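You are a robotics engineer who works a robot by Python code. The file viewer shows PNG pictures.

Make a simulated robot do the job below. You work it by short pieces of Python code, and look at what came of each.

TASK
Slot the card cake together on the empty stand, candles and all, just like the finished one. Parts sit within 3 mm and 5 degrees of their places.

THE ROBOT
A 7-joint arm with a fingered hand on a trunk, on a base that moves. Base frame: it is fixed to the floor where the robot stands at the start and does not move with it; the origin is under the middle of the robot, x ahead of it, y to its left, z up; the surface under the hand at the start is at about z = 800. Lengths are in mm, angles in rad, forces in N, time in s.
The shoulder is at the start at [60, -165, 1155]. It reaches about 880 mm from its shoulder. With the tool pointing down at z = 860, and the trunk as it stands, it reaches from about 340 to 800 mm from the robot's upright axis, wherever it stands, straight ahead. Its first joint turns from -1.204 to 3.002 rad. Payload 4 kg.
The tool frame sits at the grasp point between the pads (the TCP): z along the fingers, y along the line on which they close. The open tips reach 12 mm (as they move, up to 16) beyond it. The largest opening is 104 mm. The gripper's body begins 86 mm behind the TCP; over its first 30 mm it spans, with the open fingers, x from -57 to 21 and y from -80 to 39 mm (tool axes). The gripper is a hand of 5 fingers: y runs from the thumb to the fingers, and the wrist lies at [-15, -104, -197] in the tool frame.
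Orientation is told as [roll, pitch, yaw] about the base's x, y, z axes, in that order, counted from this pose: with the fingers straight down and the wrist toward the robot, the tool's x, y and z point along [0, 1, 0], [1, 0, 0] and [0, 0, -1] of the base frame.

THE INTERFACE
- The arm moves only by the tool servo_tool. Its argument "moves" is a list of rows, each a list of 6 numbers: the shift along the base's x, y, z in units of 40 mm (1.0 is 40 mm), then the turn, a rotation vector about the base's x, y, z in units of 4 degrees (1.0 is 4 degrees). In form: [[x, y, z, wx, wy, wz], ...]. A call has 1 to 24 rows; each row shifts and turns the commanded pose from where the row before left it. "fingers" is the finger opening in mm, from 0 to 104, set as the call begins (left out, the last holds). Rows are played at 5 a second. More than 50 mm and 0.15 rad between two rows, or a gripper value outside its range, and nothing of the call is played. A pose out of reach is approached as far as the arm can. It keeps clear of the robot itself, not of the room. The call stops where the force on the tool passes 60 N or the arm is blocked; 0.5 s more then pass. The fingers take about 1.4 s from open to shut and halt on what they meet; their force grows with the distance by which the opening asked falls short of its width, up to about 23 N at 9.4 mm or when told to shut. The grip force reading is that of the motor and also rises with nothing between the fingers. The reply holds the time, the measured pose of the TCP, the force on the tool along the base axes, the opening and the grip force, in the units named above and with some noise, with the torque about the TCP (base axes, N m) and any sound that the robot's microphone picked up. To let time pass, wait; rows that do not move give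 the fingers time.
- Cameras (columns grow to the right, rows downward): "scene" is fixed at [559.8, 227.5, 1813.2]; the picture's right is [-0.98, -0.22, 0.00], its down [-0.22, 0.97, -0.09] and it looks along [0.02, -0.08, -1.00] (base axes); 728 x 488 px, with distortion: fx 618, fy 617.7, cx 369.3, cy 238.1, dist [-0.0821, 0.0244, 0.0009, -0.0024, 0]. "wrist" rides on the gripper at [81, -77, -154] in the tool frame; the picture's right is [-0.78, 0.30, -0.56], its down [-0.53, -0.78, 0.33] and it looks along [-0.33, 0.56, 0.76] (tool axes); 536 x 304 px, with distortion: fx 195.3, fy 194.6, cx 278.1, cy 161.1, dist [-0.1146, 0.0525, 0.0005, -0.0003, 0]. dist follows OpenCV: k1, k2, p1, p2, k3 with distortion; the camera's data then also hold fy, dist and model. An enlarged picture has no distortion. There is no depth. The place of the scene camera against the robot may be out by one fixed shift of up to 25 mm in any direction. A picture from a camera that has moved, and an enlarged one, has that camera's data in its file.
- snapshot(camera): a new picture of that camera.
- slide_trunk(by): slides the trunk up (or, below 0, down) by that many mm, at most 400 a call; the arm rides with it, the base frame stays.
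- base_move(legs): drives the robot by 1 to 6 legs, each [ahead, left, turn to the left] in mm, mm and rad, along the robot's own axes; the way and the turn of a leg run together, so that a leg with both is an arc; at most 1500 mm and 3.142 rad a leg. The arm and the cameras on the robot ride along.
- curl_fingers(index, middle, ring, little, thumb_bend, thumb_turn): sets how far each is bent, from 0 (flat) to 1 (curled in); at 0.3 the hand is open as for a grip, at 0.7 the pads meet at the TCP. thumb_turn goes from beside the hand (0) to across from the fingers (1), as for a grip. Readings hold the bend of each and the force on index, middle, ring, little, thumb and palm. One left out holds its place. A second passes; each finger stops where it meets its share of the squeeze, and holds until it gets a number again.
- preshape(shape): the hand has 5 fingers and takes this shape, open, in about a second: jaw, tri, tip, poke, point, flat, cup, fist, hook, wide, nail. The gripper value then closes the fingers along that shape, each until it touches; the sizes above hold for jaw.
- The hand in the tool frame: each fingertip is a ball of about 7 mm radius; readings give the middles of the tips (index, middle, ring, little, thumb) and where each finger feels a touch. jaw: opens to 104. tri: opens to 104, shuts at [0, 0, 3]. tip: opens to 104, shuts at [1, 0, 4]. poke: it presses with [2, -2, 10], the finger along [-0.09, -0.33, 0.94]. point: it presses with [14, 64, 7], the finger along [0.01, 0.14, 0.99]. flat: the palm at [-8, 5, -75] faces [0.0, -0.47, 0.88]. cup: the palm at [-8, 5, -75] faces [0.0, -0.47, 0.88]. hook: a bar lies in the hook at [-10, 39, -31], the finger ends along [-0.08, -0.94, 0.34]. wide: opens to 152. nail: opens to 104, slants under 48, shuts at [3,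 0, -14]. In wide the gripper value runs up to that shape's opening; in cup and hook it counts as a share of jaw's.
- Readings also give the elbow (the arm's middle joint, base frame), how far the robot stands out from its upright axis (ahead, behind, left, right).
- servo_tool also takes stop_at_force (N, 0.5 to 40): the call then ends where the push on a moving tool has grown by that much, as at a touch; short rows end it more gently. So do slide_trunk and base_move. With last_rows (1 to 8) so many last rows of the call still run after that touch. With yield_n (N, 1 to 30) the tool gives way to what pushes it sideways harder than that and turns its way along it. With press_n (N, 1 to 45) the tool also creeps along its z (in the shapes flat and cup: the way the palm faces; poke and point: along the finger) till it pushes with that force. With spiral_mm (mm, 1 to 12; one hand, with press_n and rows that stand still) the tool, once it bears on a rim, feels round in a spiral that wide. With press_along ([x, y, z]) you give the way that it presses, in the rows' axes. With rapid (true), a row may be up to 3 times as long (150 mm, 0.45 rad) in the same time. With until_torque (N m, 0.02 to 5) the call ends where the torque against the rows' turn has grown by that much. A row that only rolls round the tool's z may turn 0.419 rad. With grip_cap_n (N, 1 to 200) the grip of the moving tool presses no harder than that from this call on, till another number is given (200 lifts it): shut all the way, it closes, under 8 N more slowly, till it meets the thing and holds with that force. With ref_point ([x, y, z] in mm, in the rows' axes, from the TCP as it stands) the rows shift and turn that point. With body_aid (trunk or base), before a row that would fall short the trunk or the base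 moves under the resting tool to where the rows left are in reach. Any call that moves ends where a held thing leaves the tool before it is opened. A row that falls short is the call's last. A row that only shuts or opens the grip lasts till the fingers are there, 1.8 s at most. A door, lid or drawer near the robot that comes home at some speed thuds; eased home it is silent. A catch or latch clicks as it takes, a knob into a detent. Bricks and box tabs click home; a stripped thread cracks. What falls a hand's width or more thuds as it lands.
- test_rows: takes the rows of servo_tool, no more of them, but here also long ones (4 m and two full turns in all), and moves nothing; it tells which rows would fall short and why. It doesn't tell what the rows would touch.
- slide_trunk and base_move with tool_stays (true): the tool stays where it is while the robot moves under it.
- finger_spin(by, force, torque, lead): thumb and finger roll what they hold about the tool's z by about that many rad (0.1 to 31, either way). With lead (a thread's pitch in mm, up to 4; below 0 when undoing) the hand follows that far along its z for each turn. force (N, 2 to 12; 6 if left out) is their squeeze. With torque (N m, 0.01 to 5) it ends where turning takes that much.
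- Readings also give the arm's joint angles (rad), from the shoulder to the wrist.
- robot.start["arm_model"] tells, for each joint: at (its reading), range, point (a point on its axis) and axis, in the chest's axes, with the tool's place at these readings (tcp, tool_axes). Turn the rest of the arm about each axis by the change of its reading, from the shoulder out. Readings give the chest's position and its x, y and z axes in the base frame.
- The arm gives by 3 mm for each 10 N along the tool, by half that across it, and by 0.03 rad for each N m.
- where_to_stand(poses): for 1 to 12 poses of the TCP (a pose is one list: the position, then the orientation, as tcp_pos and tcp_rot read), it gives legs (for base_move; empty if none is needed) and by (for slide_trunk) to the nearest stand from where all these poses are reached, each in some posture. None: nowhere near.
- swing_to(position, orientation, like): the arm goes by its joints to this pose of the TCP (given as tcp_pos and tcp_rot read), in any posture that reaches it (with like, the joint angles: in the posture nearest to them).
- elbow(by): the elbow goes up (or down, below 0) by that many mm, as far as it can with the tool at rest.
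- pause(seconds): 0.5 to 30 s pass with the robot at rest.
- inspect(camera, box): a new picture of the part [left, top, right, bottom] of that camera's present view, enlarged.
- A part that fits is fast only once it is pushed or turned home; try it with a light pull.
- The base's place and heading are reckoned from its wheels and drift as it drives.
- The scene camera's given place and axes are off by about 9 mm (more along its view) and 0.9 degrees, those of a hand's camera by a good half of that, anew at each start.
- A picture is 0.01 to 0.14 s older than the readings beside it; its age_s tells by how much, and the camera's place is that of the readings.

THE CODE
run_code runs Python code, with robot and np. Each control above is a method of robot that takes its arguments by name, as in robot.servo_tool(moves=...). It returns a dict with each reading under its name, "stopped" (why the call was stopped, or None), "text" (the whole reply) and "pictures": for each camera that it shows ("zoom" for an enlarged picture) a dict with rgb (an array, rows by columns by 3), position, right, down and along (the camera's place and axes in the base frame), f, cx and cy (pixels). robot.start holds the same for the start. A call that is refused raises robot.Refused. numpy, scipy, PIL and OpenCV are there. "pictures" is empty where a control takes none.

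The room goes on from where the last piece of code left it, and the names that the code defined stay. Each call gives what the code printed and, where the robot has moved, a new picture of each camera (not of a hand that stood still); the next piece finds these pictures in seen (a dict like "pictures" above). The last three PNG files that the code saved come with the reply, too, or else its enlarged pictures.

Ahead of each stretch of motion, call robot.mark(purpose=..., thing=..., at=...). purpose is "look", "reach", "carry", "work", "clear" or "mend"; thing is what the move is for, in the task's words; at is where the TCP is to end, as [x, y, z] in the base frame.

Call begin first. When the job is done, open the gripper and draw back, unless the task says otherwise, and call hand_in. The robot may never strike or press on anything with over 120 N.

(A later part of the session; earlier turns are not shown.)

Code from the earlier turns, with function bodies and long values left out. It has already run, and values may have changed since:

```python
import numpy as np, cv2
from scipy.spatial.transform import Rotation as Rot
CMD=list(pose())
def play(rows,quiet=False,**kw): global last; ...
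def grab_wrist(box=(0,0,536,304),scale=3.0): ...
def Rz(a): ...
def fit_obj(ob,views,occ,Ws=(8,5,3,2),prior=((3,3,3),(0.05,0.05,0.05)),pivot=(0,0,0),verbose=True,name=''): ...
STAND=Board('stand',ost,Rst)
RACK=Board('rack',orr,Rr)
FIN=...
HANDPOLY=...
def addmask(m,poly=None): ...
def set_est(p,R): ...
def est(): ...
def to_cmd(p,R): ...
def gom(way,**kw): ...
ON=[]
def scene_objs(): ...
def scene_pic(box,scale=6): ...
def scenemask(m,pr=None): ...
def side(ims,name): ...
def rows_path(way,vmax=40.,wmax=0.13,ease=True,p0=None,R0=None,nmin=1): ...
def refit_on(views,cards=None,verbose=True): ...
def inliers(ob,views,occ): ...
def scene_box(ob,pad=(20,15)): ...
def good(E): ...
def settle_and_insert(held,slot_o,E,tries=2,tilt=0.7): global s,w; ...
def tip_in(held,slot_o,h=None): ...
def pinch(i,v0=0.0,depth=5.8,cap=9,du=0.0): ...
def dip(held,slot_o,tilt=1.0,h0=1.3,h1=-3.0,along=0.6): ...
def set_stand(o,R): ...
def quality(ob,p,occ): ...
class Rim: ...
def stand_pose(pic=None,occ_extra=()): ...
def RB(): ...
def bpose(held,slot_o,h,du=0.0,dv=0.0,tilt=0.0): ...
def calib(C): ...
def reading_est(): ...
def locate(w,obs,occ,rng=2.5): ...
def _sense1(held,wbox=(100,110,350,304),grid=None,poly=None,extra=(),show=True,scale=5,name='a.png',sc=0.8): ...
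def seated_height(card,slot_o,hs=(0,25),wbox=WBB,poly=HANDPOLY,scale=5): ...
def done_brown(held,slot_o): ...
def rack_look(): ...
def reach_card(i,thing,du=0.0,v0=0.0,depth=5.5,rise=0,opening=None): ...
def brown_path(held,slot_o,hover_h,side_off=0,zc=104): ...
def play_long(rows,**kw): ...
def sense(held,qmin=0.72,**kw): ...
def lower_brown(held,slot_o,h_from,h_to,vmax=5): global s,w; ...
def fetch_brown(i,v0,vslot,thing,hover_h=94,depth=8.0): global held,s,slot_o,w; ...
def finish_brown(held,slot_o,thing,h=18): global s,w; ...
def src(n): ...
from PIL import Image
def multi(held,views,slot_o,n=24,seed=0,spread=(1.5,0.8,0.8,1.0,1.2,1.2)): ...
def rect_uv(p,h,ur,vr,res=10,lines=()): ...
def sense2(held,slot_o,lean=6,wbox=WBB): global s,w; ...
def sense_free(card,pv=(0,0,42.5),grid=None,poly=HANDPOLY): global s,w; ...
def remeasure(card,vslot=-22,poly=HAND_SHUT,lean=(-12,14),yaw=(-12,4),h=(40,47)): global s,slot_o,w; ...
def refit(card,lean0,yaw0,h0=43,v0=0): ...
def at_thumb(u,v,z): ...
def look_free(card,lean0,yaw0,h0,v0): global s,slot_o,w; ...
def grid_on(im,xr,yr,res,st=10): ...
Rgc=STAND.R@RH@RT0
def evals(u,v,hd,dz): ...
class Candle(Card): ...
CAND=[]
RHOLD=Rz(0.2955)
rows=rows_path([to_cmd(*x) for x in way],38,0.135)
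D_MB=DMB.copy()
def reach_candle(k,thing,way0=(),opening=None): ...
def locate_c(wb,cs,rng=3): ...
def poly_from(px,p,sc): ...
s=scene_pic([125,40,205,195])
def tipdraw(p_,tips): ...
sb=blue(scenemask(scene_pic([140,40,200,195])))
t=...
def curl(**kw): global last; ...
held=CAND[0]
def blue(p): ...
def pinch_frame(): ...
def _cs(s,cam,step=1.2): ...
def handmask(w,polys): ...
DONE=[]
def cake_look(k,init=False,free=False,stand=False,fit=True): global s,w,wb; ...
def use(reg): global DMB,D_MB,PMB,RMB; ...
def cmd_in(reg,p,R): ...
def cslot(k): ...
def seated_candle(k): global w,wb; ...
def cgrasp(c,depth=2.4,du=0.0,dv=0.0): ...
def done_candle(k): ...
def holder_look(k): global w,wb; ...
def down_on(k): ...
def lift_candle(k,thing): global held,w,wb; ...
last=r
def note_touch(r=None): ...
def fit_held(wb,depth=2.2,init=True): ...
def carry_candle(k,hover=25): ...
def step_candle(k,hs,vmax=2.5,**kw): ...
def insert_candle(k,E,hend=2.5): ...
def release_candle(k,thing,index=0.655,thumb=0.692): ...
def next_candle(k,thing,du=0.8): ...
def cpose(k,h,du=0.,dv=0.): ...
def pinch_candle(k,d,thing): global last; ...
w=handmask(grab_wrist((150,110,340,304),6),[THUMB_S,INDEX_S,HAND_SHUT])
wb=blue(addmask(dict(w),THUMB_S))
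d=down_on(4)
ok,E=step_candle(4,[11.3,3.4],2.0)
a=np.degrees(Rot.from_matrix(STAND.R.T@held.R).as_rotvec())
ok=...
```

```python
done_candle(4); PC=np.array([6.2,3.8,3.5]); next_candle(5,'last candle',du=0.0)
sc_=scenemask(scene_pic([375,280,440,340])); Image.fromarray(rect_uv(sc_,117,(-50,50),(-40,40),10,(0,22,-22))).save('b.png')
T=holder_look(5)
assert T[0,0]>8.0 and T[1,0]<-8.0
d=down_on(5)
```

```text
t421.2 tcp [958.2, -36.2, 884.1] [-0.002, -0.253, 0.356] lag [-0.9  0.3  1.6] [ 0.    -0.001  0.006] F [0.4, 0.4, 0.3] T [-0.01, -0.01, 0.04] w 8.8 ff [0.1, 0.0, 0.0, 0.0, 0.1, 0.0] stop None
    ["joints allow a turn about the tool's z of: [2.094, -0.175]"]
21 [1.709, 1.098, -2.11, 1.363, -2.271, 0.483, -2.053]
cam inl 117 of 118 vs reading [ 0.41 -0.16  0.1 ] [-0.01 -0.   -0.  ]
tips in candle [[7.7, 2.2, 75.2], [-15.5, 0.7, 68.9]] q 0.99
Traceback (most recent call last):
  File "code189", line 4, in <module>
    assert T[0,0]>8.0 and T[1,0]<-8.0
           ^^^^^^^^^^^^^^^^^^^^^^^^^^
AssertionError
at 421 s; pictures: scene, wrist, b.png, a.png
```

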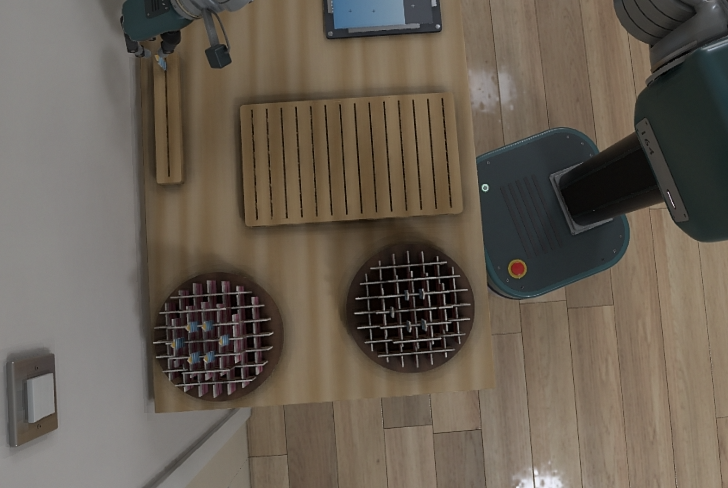

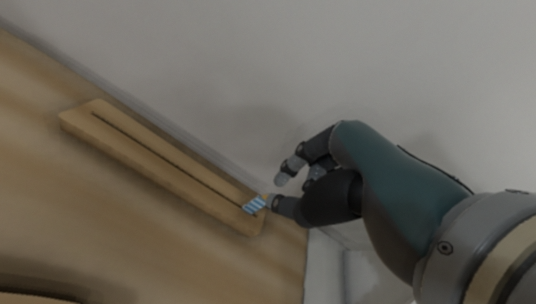

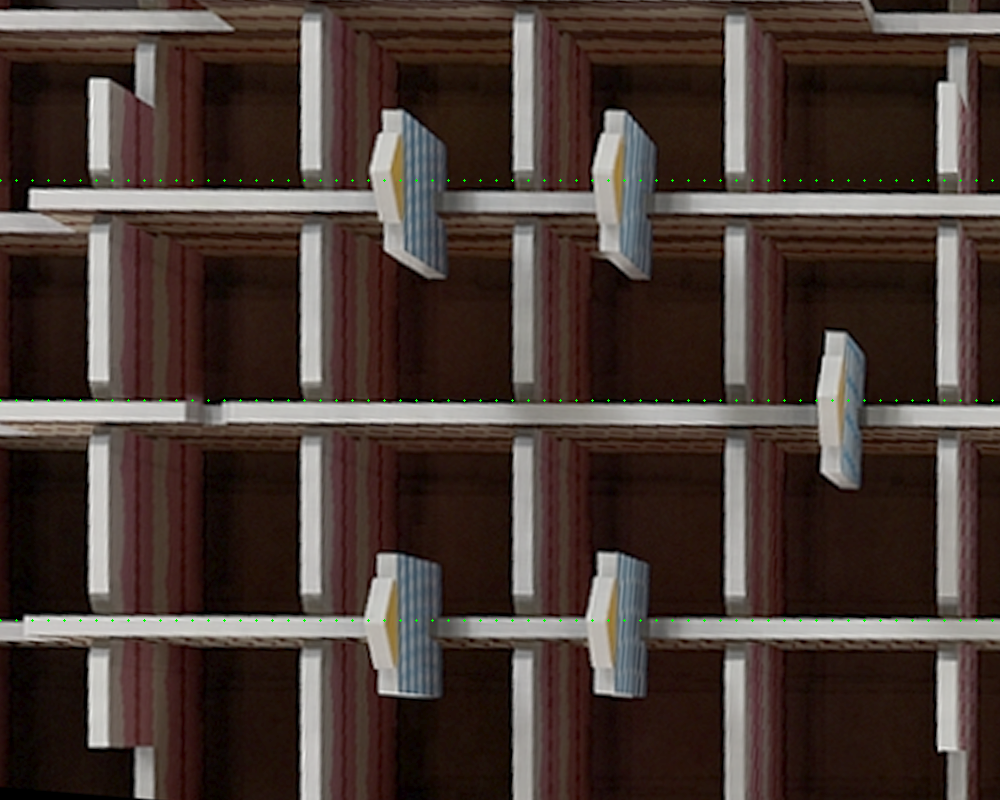

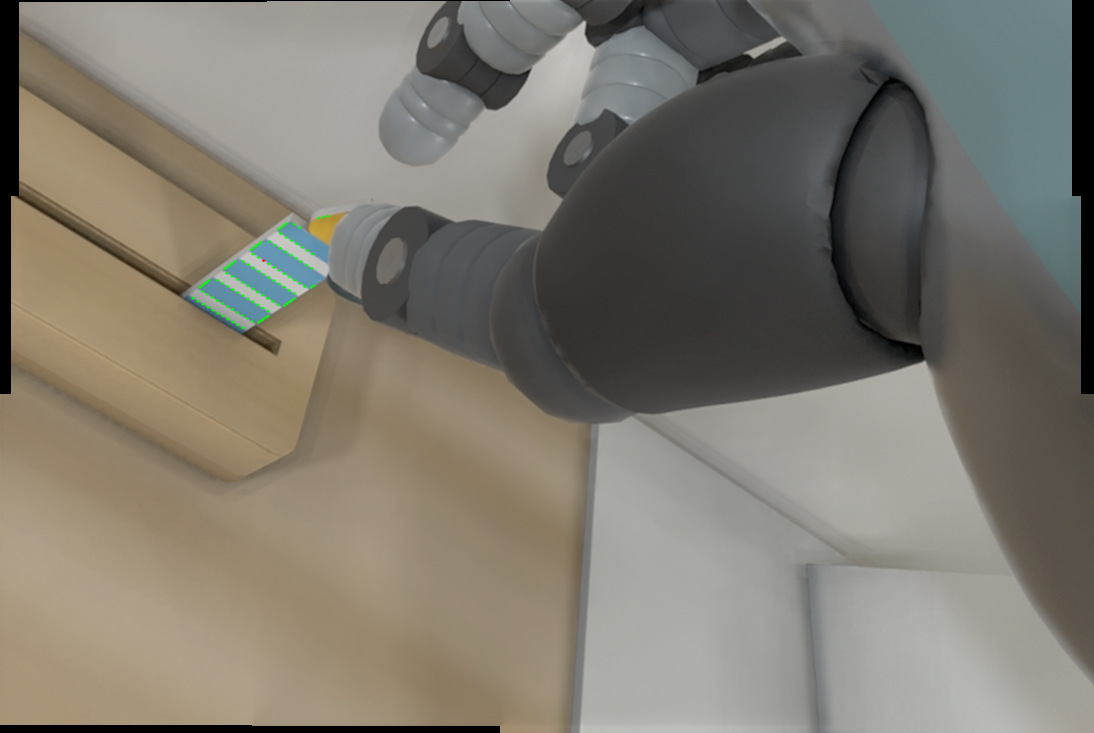

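```python
PC=np.array([6.2,1.9,3.5]); gp,Rg=cgrasp(CAND[5])
r=gom([(gp+[0,0,21],Rg),(gp,Rg)],vmax=5,stop_at_force=2.5); assert not r['stopped']
T=holder_look(5); d=(gp-est()[0])@RHOLD; print(d.round(2))
assert np.abs(d).max()<2.5
ok=pinch_candle(5,d+[-2.4,0,0],'last candle'); print(ok)
if ok:
    lift_candle(5,'last candle')
    if held.q>0.8 and last['finger forces'][0]>0.6: carry_candle(5); E=cake_look(5,stand=True)
```

```text
t423.1 tcp [963.0, -38.1, 854.9] [-0.003, -0.252, 0.349] lag [ 0.4 -0.8 -0.4] [-0.001 -0.002  0.004] F [-0.2, -0.1, -0.7] T [0.01, 0.04, 0.03] w 8.8 ff [0.0, 0.0, 0.0, 0.0, 0.0, 0.0] stop None
    ["joints allow a turn about the tool's z of: [1.92, -0.175]"]
cam inl 87 of 87 vs reading [-0.39  0.08  0.01] [ 0. -0.  0.]
tips in candle [[11.0, -0.9, 45.9], [-12.3, -2.2, 39.6]] q 1.0
[-0.1   1.15  2.06]
425.7 tips [7.1, 11.5, 5.3] [6.2, -3.1, 1.6] bend [0.66, 0.93, 0.95, 0.96, 0.73, 0.98] ff [1.9, 0.1, 0.0, 0.0, 1.8, 0.0] w 0.0 [[6.9, 5.9, 4.3], None, None, None, [7.8, 4.0, 3.4]] [-0.09, 0.21, 0.27]
True
t427.8 tcp [960.6, -38.1, 874.7] [-0.005, -0.252, 0.349] lag [ 0.2 -1.1 -1.2] [-0.003 -0.002  0.004] F [0.1, -0.4, -1.0] T [-0.04, 0.02, 0.03] w 0.0 ff [1.9, 0.0, 0.1, 0.1, 1.9, 0.0] stop None
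    ['touch: [[6.8, 6.5, 3.4], -, -, -, [6.9, 4.4, 3.2]]', "joints allow a turn about the tool's z of: [2.094, -0.175]"]
[7.2, 10.8, 5.0] [7.6, -2.0, 2.4]
 held: q 1.0 n 158 bias 0.34 pinch in candle [ 0.07 -1.29 46.3 ] rot [-0.03 13.92 -0.86]
q 1.0
t432.8 tcp [445.1, 239.9, 963.2] [0.002, -0.244, 0.378] lag [-1.2 -0.2 -0.3] [ 0.    -0.002  0.003] F [-0.5, -0.4, -0.3] T [0.0, -0.02, -0.01] w 0.0 ff [1.8, 0.0, 0.0, 0.0, 1.9, 0.1] stop None
    ['touch: [[7.9, 6.4, 4.0], -, -, -, [7.4, 4.6, 3.5]]', "joints allow a turn about the tool's z of: [4.363, -1.745]"]
20 [1.941, 0.051, -1.92, 2.234, -2.084, 1.749, -0.728]
stand moved since start [2.63 0.06 0.  ] [ 0.    0.   -0.87] rim n 133
cam inl 1059 of 1444 vs reading [-0.54 -1.53 -0.6 ] [0.07 0.01 0.02]
 held: q 1.0 n 159 bias 0.15 pinch in candle [ 0.08 -1.61 46.26] rot [-0.26 14.05 -1.23]
off (u,v,h) at bottom, slit end, top: [[-1.74, -0.95, 24.13], [-1.74, -0.93, 24.13], [-1.72, -0.84, 24.13]] rot [-0.1  0.   2.3] q 1.0
at 433 s; pictures: scene, wrist, a.png
```

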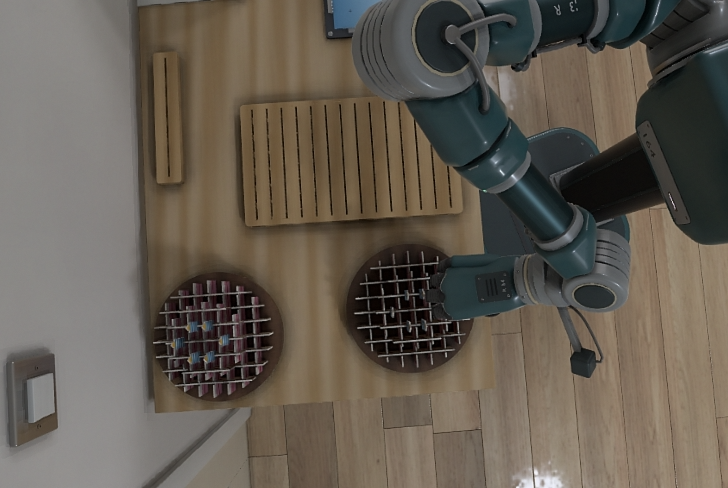

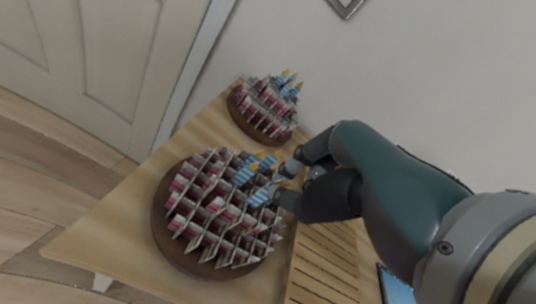

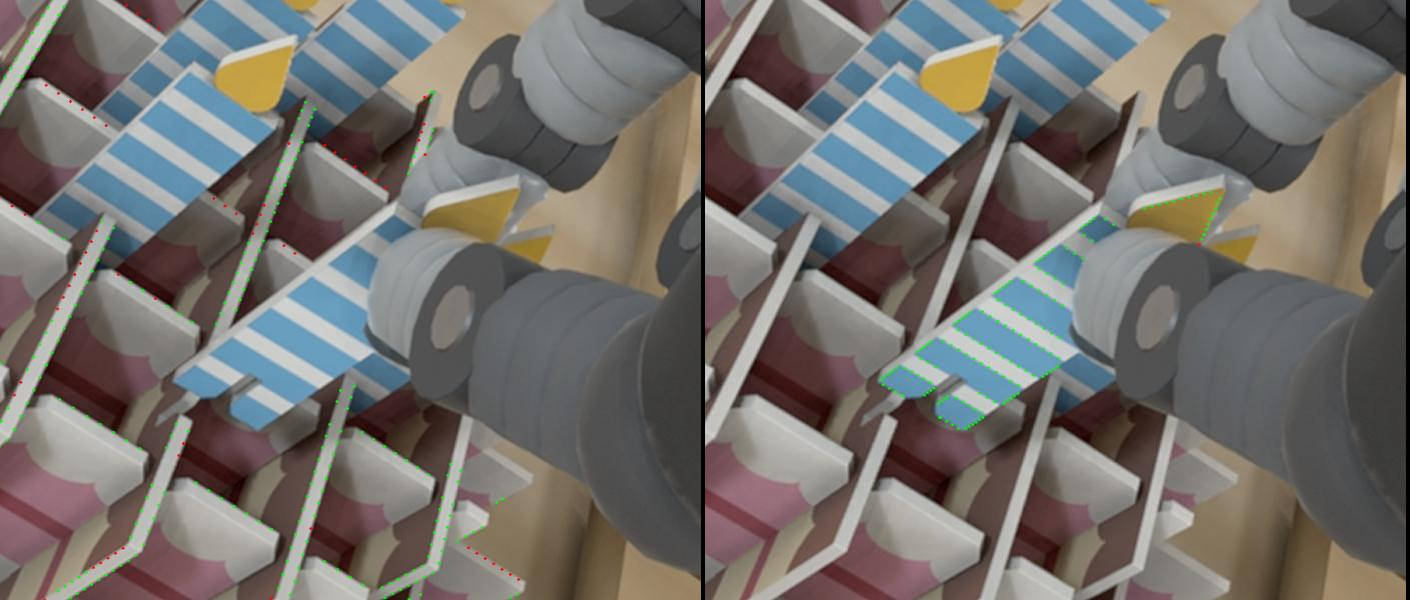

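```python
ok,E=insert_candle(5,E,hend=2.5); print(ok)
if ok and E[1,2]<5.3: ok,T=release_candle(5,'last candle',index=0.648,thumb=0.692); print(ok)
```

```text
t433.7 tcp [446.6, 241.6, 958.8] [0.001, -0.246, 0.385] lag [-1.1  0.2 -1.3] [-0.002 -0.004  0.005] F [1.0, 0.0, 0.0] T [-0.01, 0.01, -0.02] w 0.0 ff [1.9, 0.0, 0.0, 0.0, 1.8, 0.0] stop None
    ['touch: [[8.0, 6.2, 3.8], -, -, -, [7.1, 4.3, 3.2]]', "joints allow a turn about the tool's z of: [4.363, -1.745]"]
cam inl 1040 of 1422 vs reading [-0.52 -2.04  0.47] [0.09 0.08 0.11]
 held: q 0.99 n 159 bias 0.14 pinch in candle [ 0.1  -1.54 46.38] rot [-0.23 14.08 -1.18]
off (u,v,h) at bottom, slit end, top: [[0.22, -0.31, 20.79], [0.22, -0.29, 20.79], [0.22, -0.2, 20.79]] rot [-0.1  0.   2.8] q 0.99
t435.3 tcp [446.2, 240.9, 949.2] [0.002, -0.242, 0.378] lag [-1.2 -0.6 -0.6] [-0.005 -0.001  0.004] F [-0.5, 0.3, 0.0] T [-0.01, -0.02, 0.03] w 0.0 ff [1.8, 0.0, 0.0, 0.0, 1.9, 0.1] stop None
    ['touch: [[8.1, 6.4, 3.8], -, -, -, [7.1, 3.6, 2.7]]', "joints allow a turn about the tool's z of: [4.363, -2.094]"]
cam inl 989 of 1392 vs reading [-0.72 -1.06  0.58] [0.12 0.02 0.05]
 held: q 1.0 n 118 bias 0.22 pinch in candle [ 0.07 -1.43 46.26] rot [-0.36 13.62 -1.25]
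off (u,v,h) at bottom, slit end, top: [[-0.35, 0.09, 11.39], [-0.4, 0.12, 11.39], [-0.6, 0.23, 11.39]] rot [-0.2 -0.3  2.3] q 1.0
t436.9 tcp [445.9, 240.2, 940.7] [0.013, -0.243, 0.374] lag [-2.2 -1.3 -0.2] [ 0.004 -0.003 -0.002] F [0.7, 0.1, -0.7] T [0.02, 0.04, -0.01] w 0.0 ff [1.9, 0.0, 0.1, 0.0, 1.9, 0.1] stop None
    ['touch: [[7.8, 5.0, 4.0], -, -, -, [6.9, 3.9, 3.1]]', "joints allow a turn about the tool's z of: [4.363, -1.92]"]
cam inl 1017 of 1372 vs reading [-0.22 -1.14  0.2 ] [0.03 0.05 0.12]
 held: q 1.0 n 91 bias 0.21 pinch in candle [ 0.03 -1.61 46.03] rot [-0.57 12.83 -1.46]
off (u,v,h) at bottom, slit end, top: [[0.1, -0.14, 2.82], [-0.08, -0.18, 2.82], [-0.83, -0.34, 2.81]] rot [ 0.2 -1.1  2. ] q 1.0
True
437.8 tips [5.4, 14.9, 5.4] [6.6, -10.8, 4.0] bend [0.63, 0.93, 0.95, 0.96, 0.69, 0.98] ff [0.0, 0.0, 0.0, 0.0, 0.0, 0.1] w 10.6 None [0.16, -0.07, 0.23]
cam inl 1002 of 1352 vs reading [-0.23 -1.08  0.22] [0.03 0.05 0.13]
[ 0.   0.  -0.5  0.   1.   0. ] seat inl ['98/100'] d [0.14 0.   0.32] [-0.14 -1.05 -0.67]
seat off [ 0.15  0.   -0.19] rot [-0.1 -0.  -0.7] q 0.98
tips [[9.6, -3.2, 49.5], [-15.7, -3.5, 44.7]]
True
at 438 s; pictures: scene, wrist, a.png
```

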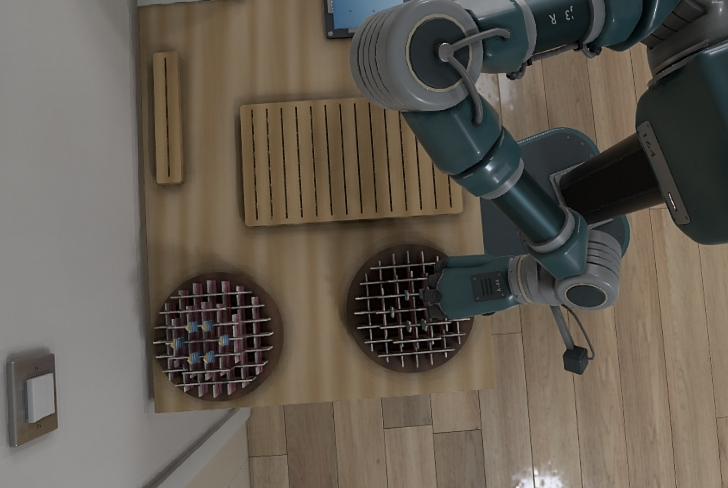

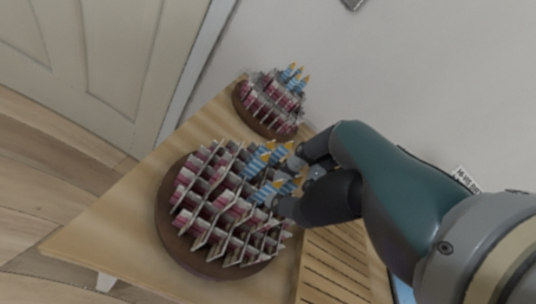

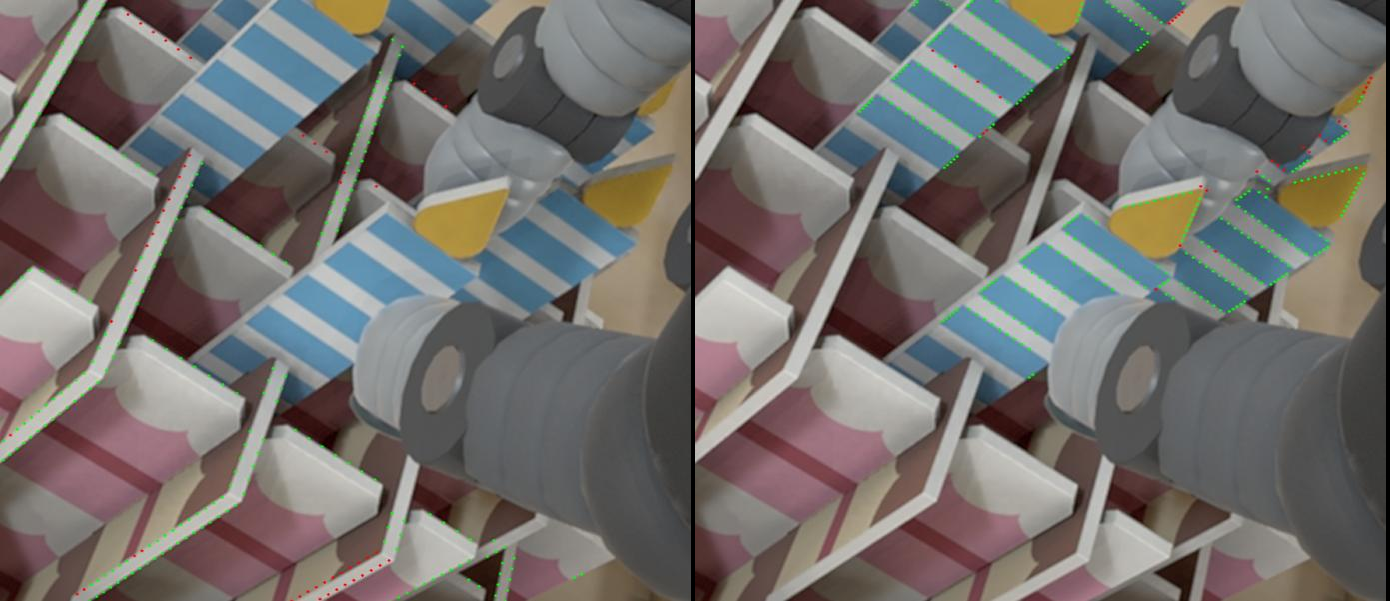

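```python
done_candle(5); p,R=est(); U=STAND.R[:,0]; V=STAND.R[:,1]
pe=p+[0,0,85]-V*150-U*5
robot.mark(purpose='clear',thing='card cake',at=(pe-D_MB).tolist())
up=[np.r_[(U*2.0*f+[0,0,z])/40,0,0,0].tolist() for f,z in ((1,3),(0,7),(0,12),(0,16),(0,16))]
pc=CMD[0]+np.array(up)[:,:3].sum(0)*40
rows=rows_path([to_cmd(p+[0,0,75]-V*35,R),to_cmd(pe,R)],30,0.1,p0=pc,R0=CMD[1]); t=robot.test_rows(moves=up+rows)['text']; print(t[:100]); assert 'every row' in t
r=play(up,quiet=True); r=play(rows+[[0]*6]*2,fingers=104); set_est(*reading_est()); print(r['shape'],r['width'])
s=stand_pose()
w=addmask(grab_wrist((0,60,300,304),6),HANDPOLY+[0.0,0.0]); locate(w,[STAND,RACK]+ON+FIN,scene_objs()+DONE)
refit_on([w,s],ON)
wb=blue(w); sb=blue(s)
for k,c in enumerate(DONE):
    c.o,c.R=cslot(k),STAND.R.copy()
    fit_obj(c,[wb,sb],DONE+ON,Ws=(3,2,2),pivot=(0,0,12),prior=((0.5,0.5,2),(0.05,0.05,0.1)),name='candle %d'%k)
    print('    at',((c.o+c.R@[0,0,30]-STAND.o)@STAND.R-[0,0,99]).round(2),np.degrees(Rot.from_matrix(STAND.R.T@c.R).as_rotvec()).round(1))
Image.fromarray((255*(w['rgb']/255.)**0.7).astype(np.uint8)).save('a.png')
sf=scene_pic([140,255,295,410]); side([(255*(sf['rgb']/255.)**0.7).astype(np.uint8),(255*(s['rgb']/255.)**0.7).astype(np.uint8)],'b.png')
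```

```text
would fall short: row 10, 11, 12 (row 10: joint 4 at its end (1 is at the shoulder); short by 17.0 m
Traceback (most recent call last):
  File "code192", line 6, in <module>
    rows=rows_path([to_cmd(p+[0,0,75]-V*35,R),to_cmd(pe,R)],30,0.1,p0=pc,R0=CMD[1]); t=robot.test_rows(moves=up+rows)['text']; print(t[:100]); assert 'every row' in t
                                                                                                                                                      ^^^^^^^^^^^^^^^^
AssertionError
at 438 s; pictures: scene, wrist
```

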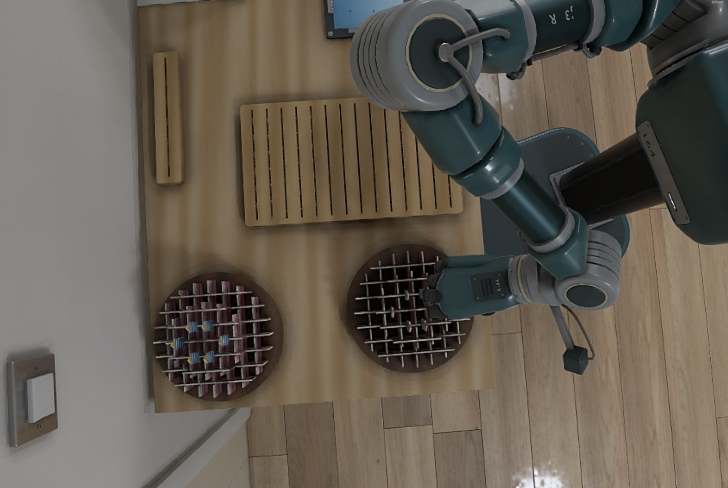

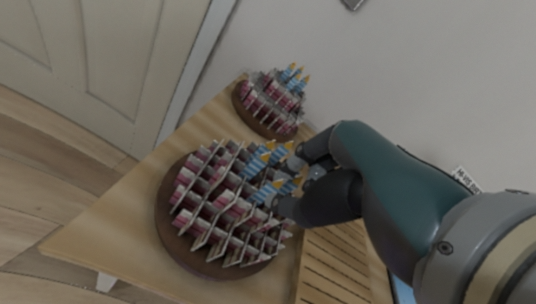

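```python
p,R=est(); pe=p+[0,0,80]-V*175+U*75; Re=Rgc
robot.mark(purpose='clear',thing='card cake',at=(pe-D_MB).tolist())
Rm=Rot.from_rotvec(Rot.from_matrix(Re@R.T).as_rotvec()*0.3).as_matrix()@R
rows=rows_path([to_cmd(p+[0,0,74]-V*30+U*12,Rm),to_cmd(pe,Re)],30,0.1,p0=pc,R0=CMD[1]); t=robot.test_rows(moves=up+rows)['text']; print(t[:100]); assert 'every row' in t
r=play(up,quiet=True); r=play(rows,fingers=104); set_est(*reading_est()); print(r['shape'],r['width'])
s=stand_pose()
w=addmask(grab_wrist((0,60,230,304),6),HANDPOLY); locate(w,[STAND,RACK]+ON+FIN,scene_objs()+DONE)
refit_on([w,s],ON)
wb=blue(w); sb=blue(s)
for k,c in enumerate(DONE):
    c.o,c.R=cslot(k),STAND.R.copy()
    fit_obj(c,[wb,sb],DONE+ON,Ws=(3,2,2),pivot=(0,0,12),prior=((0.5,0.5,2),(0.05,0.05,0.1)),name='candle %d'%k)
    print('    at',((c.o+c.R@[0,0,30]-STAND.o)@STAND.R-[0,0,99]).round(2),np.degrees(Rot.from_matrix(STAND.R.T@c.R).as_rotvec()).round(1))
Image.fromarray((255*(w['rgb']/255.)**0.7).astype(np.uint8)).save('a.png')
sf=scene_pic([140,255,295,410]); side([(255*(sf['rgb']/255.)**0.7).astype(np.uint8),(255*(s['rgb']/255.)**0.7).astype(np.uint8)],'b.png')
```

```text
every row is in reach
fingertips at the last pose, as now bent (base frame): [[584.0, 107.0, 1017.0]
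t441.5 tcp [570.9, 97.2, 1022.7] [0.0, -0.075, 0.318] lag [-1.3  0.1  1.8] [ 0.001 -0.001  0.001] F [-0.5, -0.5, 0.4] T [0.0, 0.0, 0.0] w 98.9 ff [0.0, 0.0, 0.0, 0.0, 0.1, 0.0] stop None
    ["joints allow a turn about the tool's z of: [4.887, -1.222]"]
tip 98.9
stand moved since start [2.62 0.07 0.  ] [ 0.    0.   -0.85] rim n 176
cam inl 1918 of 2669 vs reading [-1.41 -0.77 -2.2 ] [ 0.02 -0.07  0.17]
  P [66.1  -0.4  -0.32] [-0.   -0.19 -0.06]
  P [-66.01  -0.05  -0.67] [ 0.   -0.16 -0.07]
  P [-44.     0.09   0.11] [-0.   -0.12 -0.1 ]
  P [-21.96   0.01  -0.09] [-0.01 -0.15 -0.07]
  P [ 0.08 -0.17 -0.24] [-0.   -0.18 -0.05]
  P [22.01 -0.43 -0.34] [-0.11 -0.13 -0.07]
  P [44.01 -0.46 -0.33] [ 0.   -0.12 -0.04]
  B [  0.08 -67.28   0.65] [ 0.16 -1.62 -0.19]
  B [ 0.4  65.97 -0.89] [ 0.24 -0.11 -0.25]
  B [ 0.56 43.94 -0.68] [ 0.29 -0.07 -0.26]
  B [ 0.35 21.85 -0.35] [ 0.07 -0.02 -0.37]
  B [ 0.37 -0.11 -0.18] [ 0.23  0.   -0.36]
  B [  0.22 -44.08   0.2 ] [ 0.25 -0.07 -0.25]
  B [ -0.21 -22.23  -0.16] [ 0.27  0.04 -0.28]
candle 0 inl ['121/126', '39/126'] d [ 0.4   0.47 -0.89] [ 0.08 -0.18 -2.15]
    at [33.39  0.12 -0.89] [ 0.1 -0.2 -2.1]
candle 1 inl ['124/126', '63/126'] d [-0.01  0.28 -0.9 ] [-0.25 -0.09 -2.64]
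    at [11.22 22.17 -0.9 ] [-0.3 -0.1 -2.6]
candle 2 inl ['120/126', '62/126'] d [ 0.21  0.25 -0.99] [-0.09 -0.2  -1.92]
    at [ 10.56 -22.07  -0.99] [-0.1 -0.2 -1.9]
candle 3 inl ['122/126', '99/126'] d [ 0.06  0.27 -0.9 ] [-0.13 -0.14  0.62]
    at [-10.73  22.26  -0.9 ] [-0.1 -0.1  0.6]
candle 4 inl ['110/126', '83/117'] d [ 0.3   0.06 -1.  ] [-0.17 -0.11  0.35]
    at [-11.32 -22.12  -1.  ] [-0.2 -0.1  0.3]
candle 5 inl ['106/125', '94/116'] d [ 0.28 -0.05 -1.05] [-0.56 -0.13 -0.66]
    at [-32.71   0.22  -1.05] [-0.6 -0.1 -0.7]
at 441 s; pictures: scene, wrist, a.png, b.png
```

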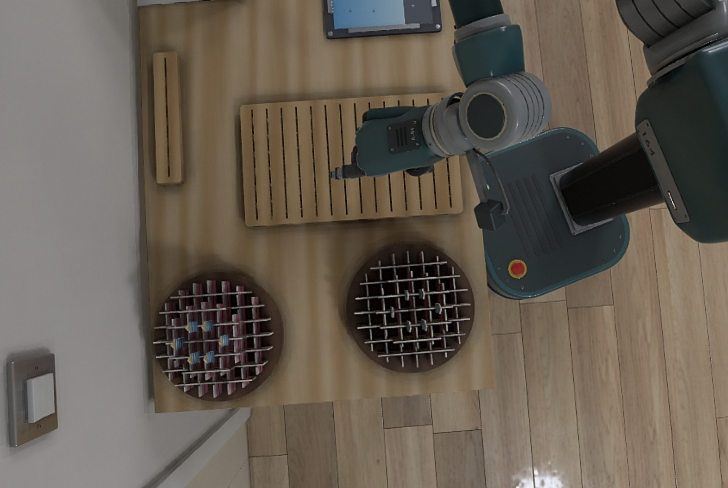

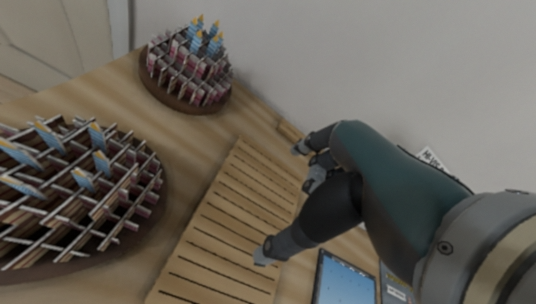

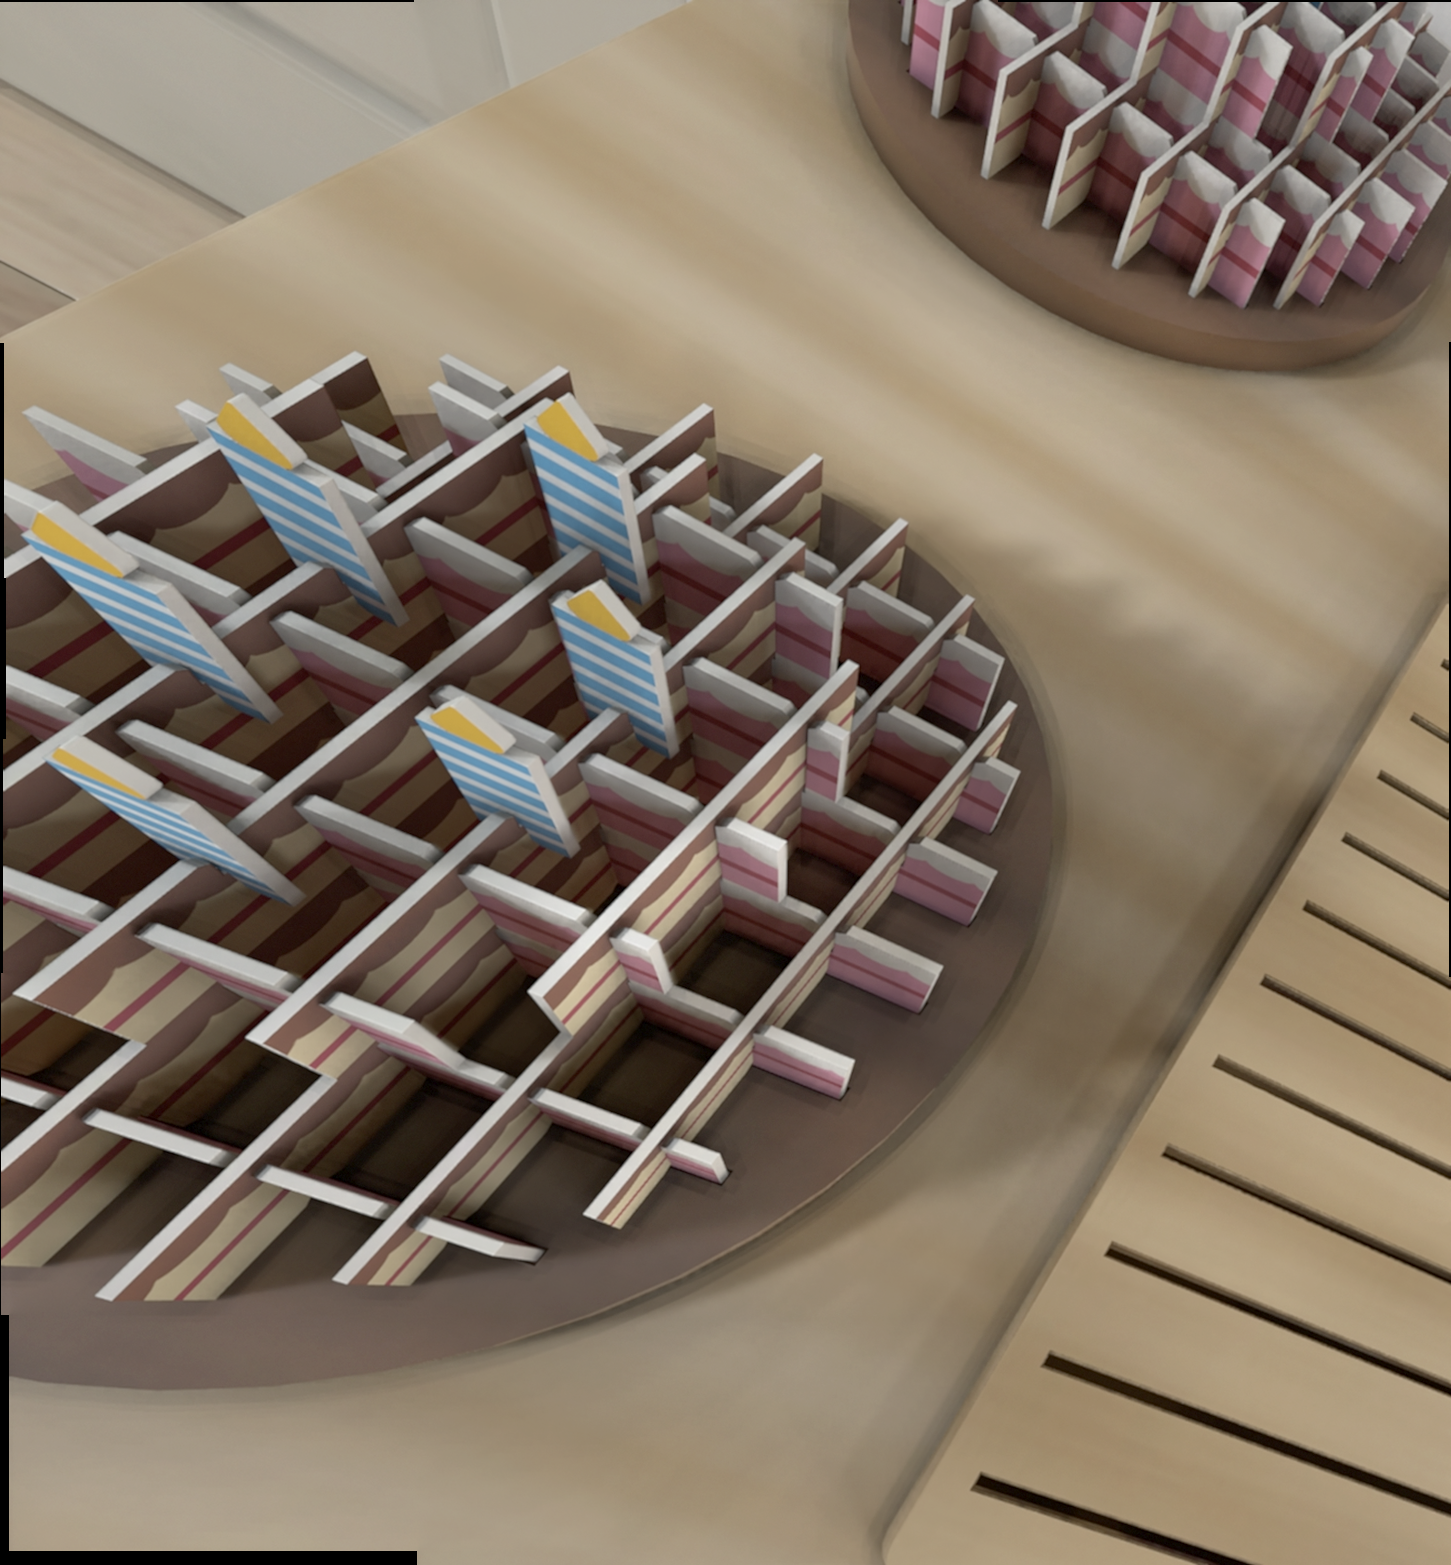

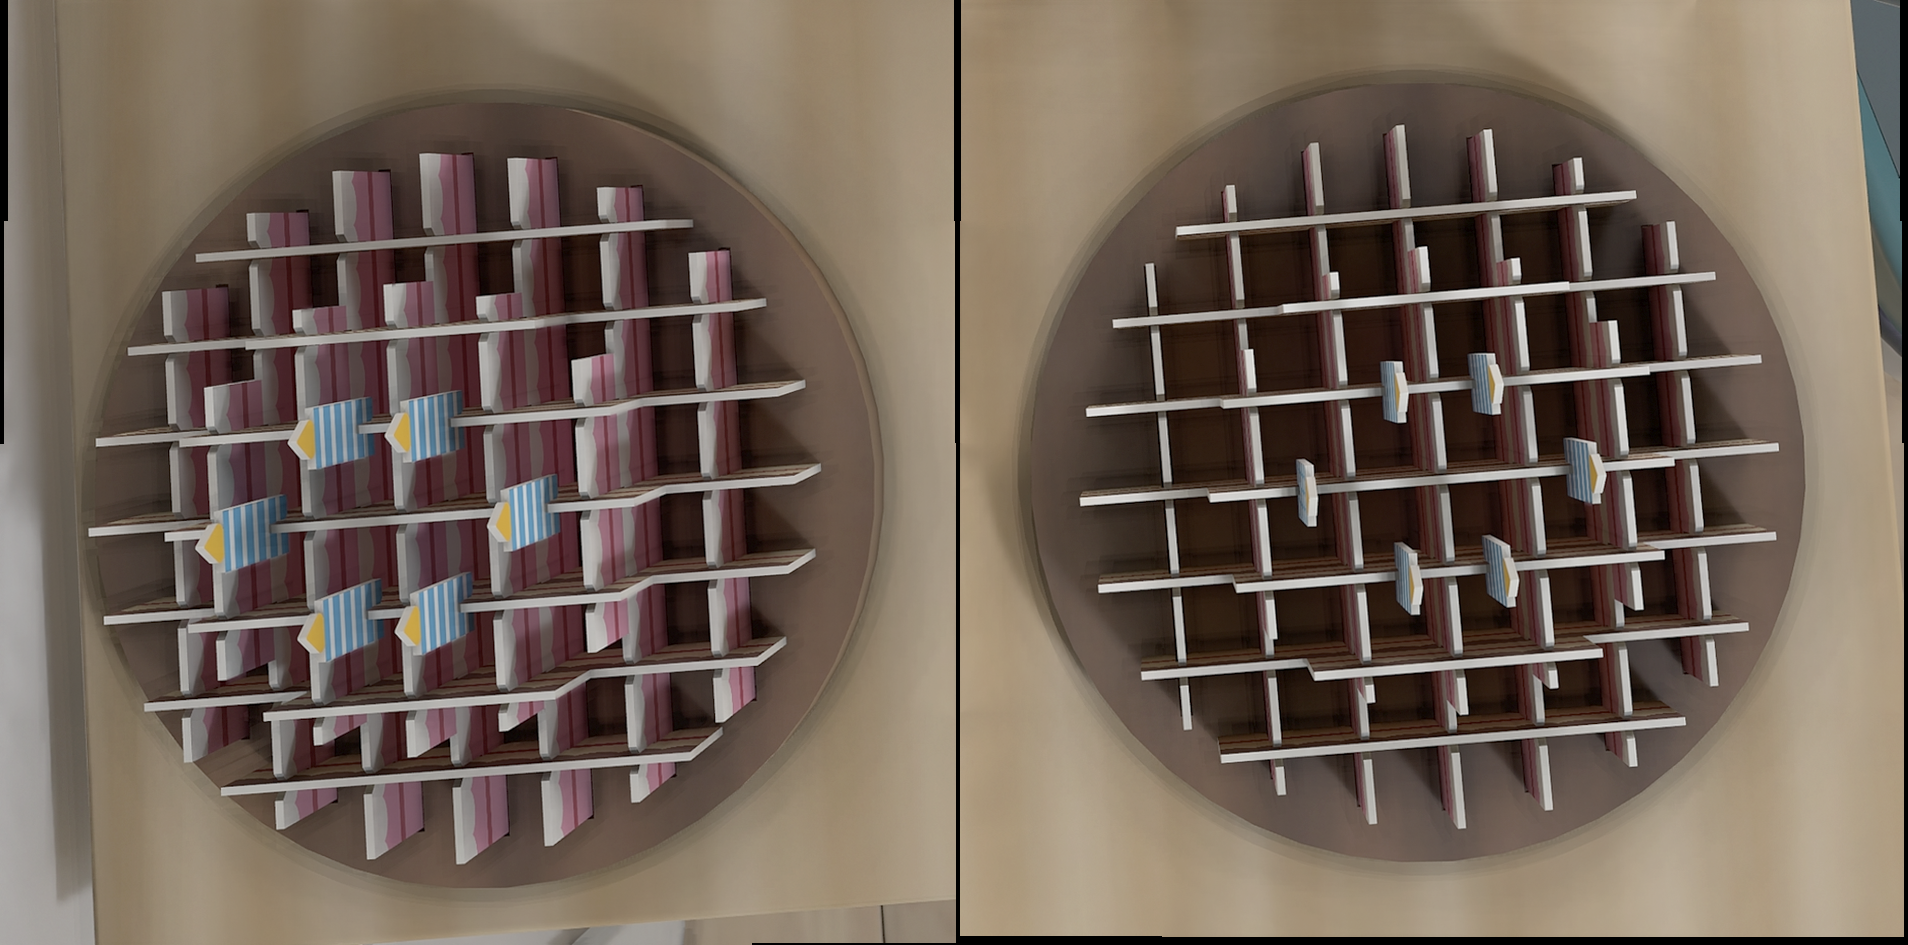

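Request:
hand_in()

```text
Handed in.
```

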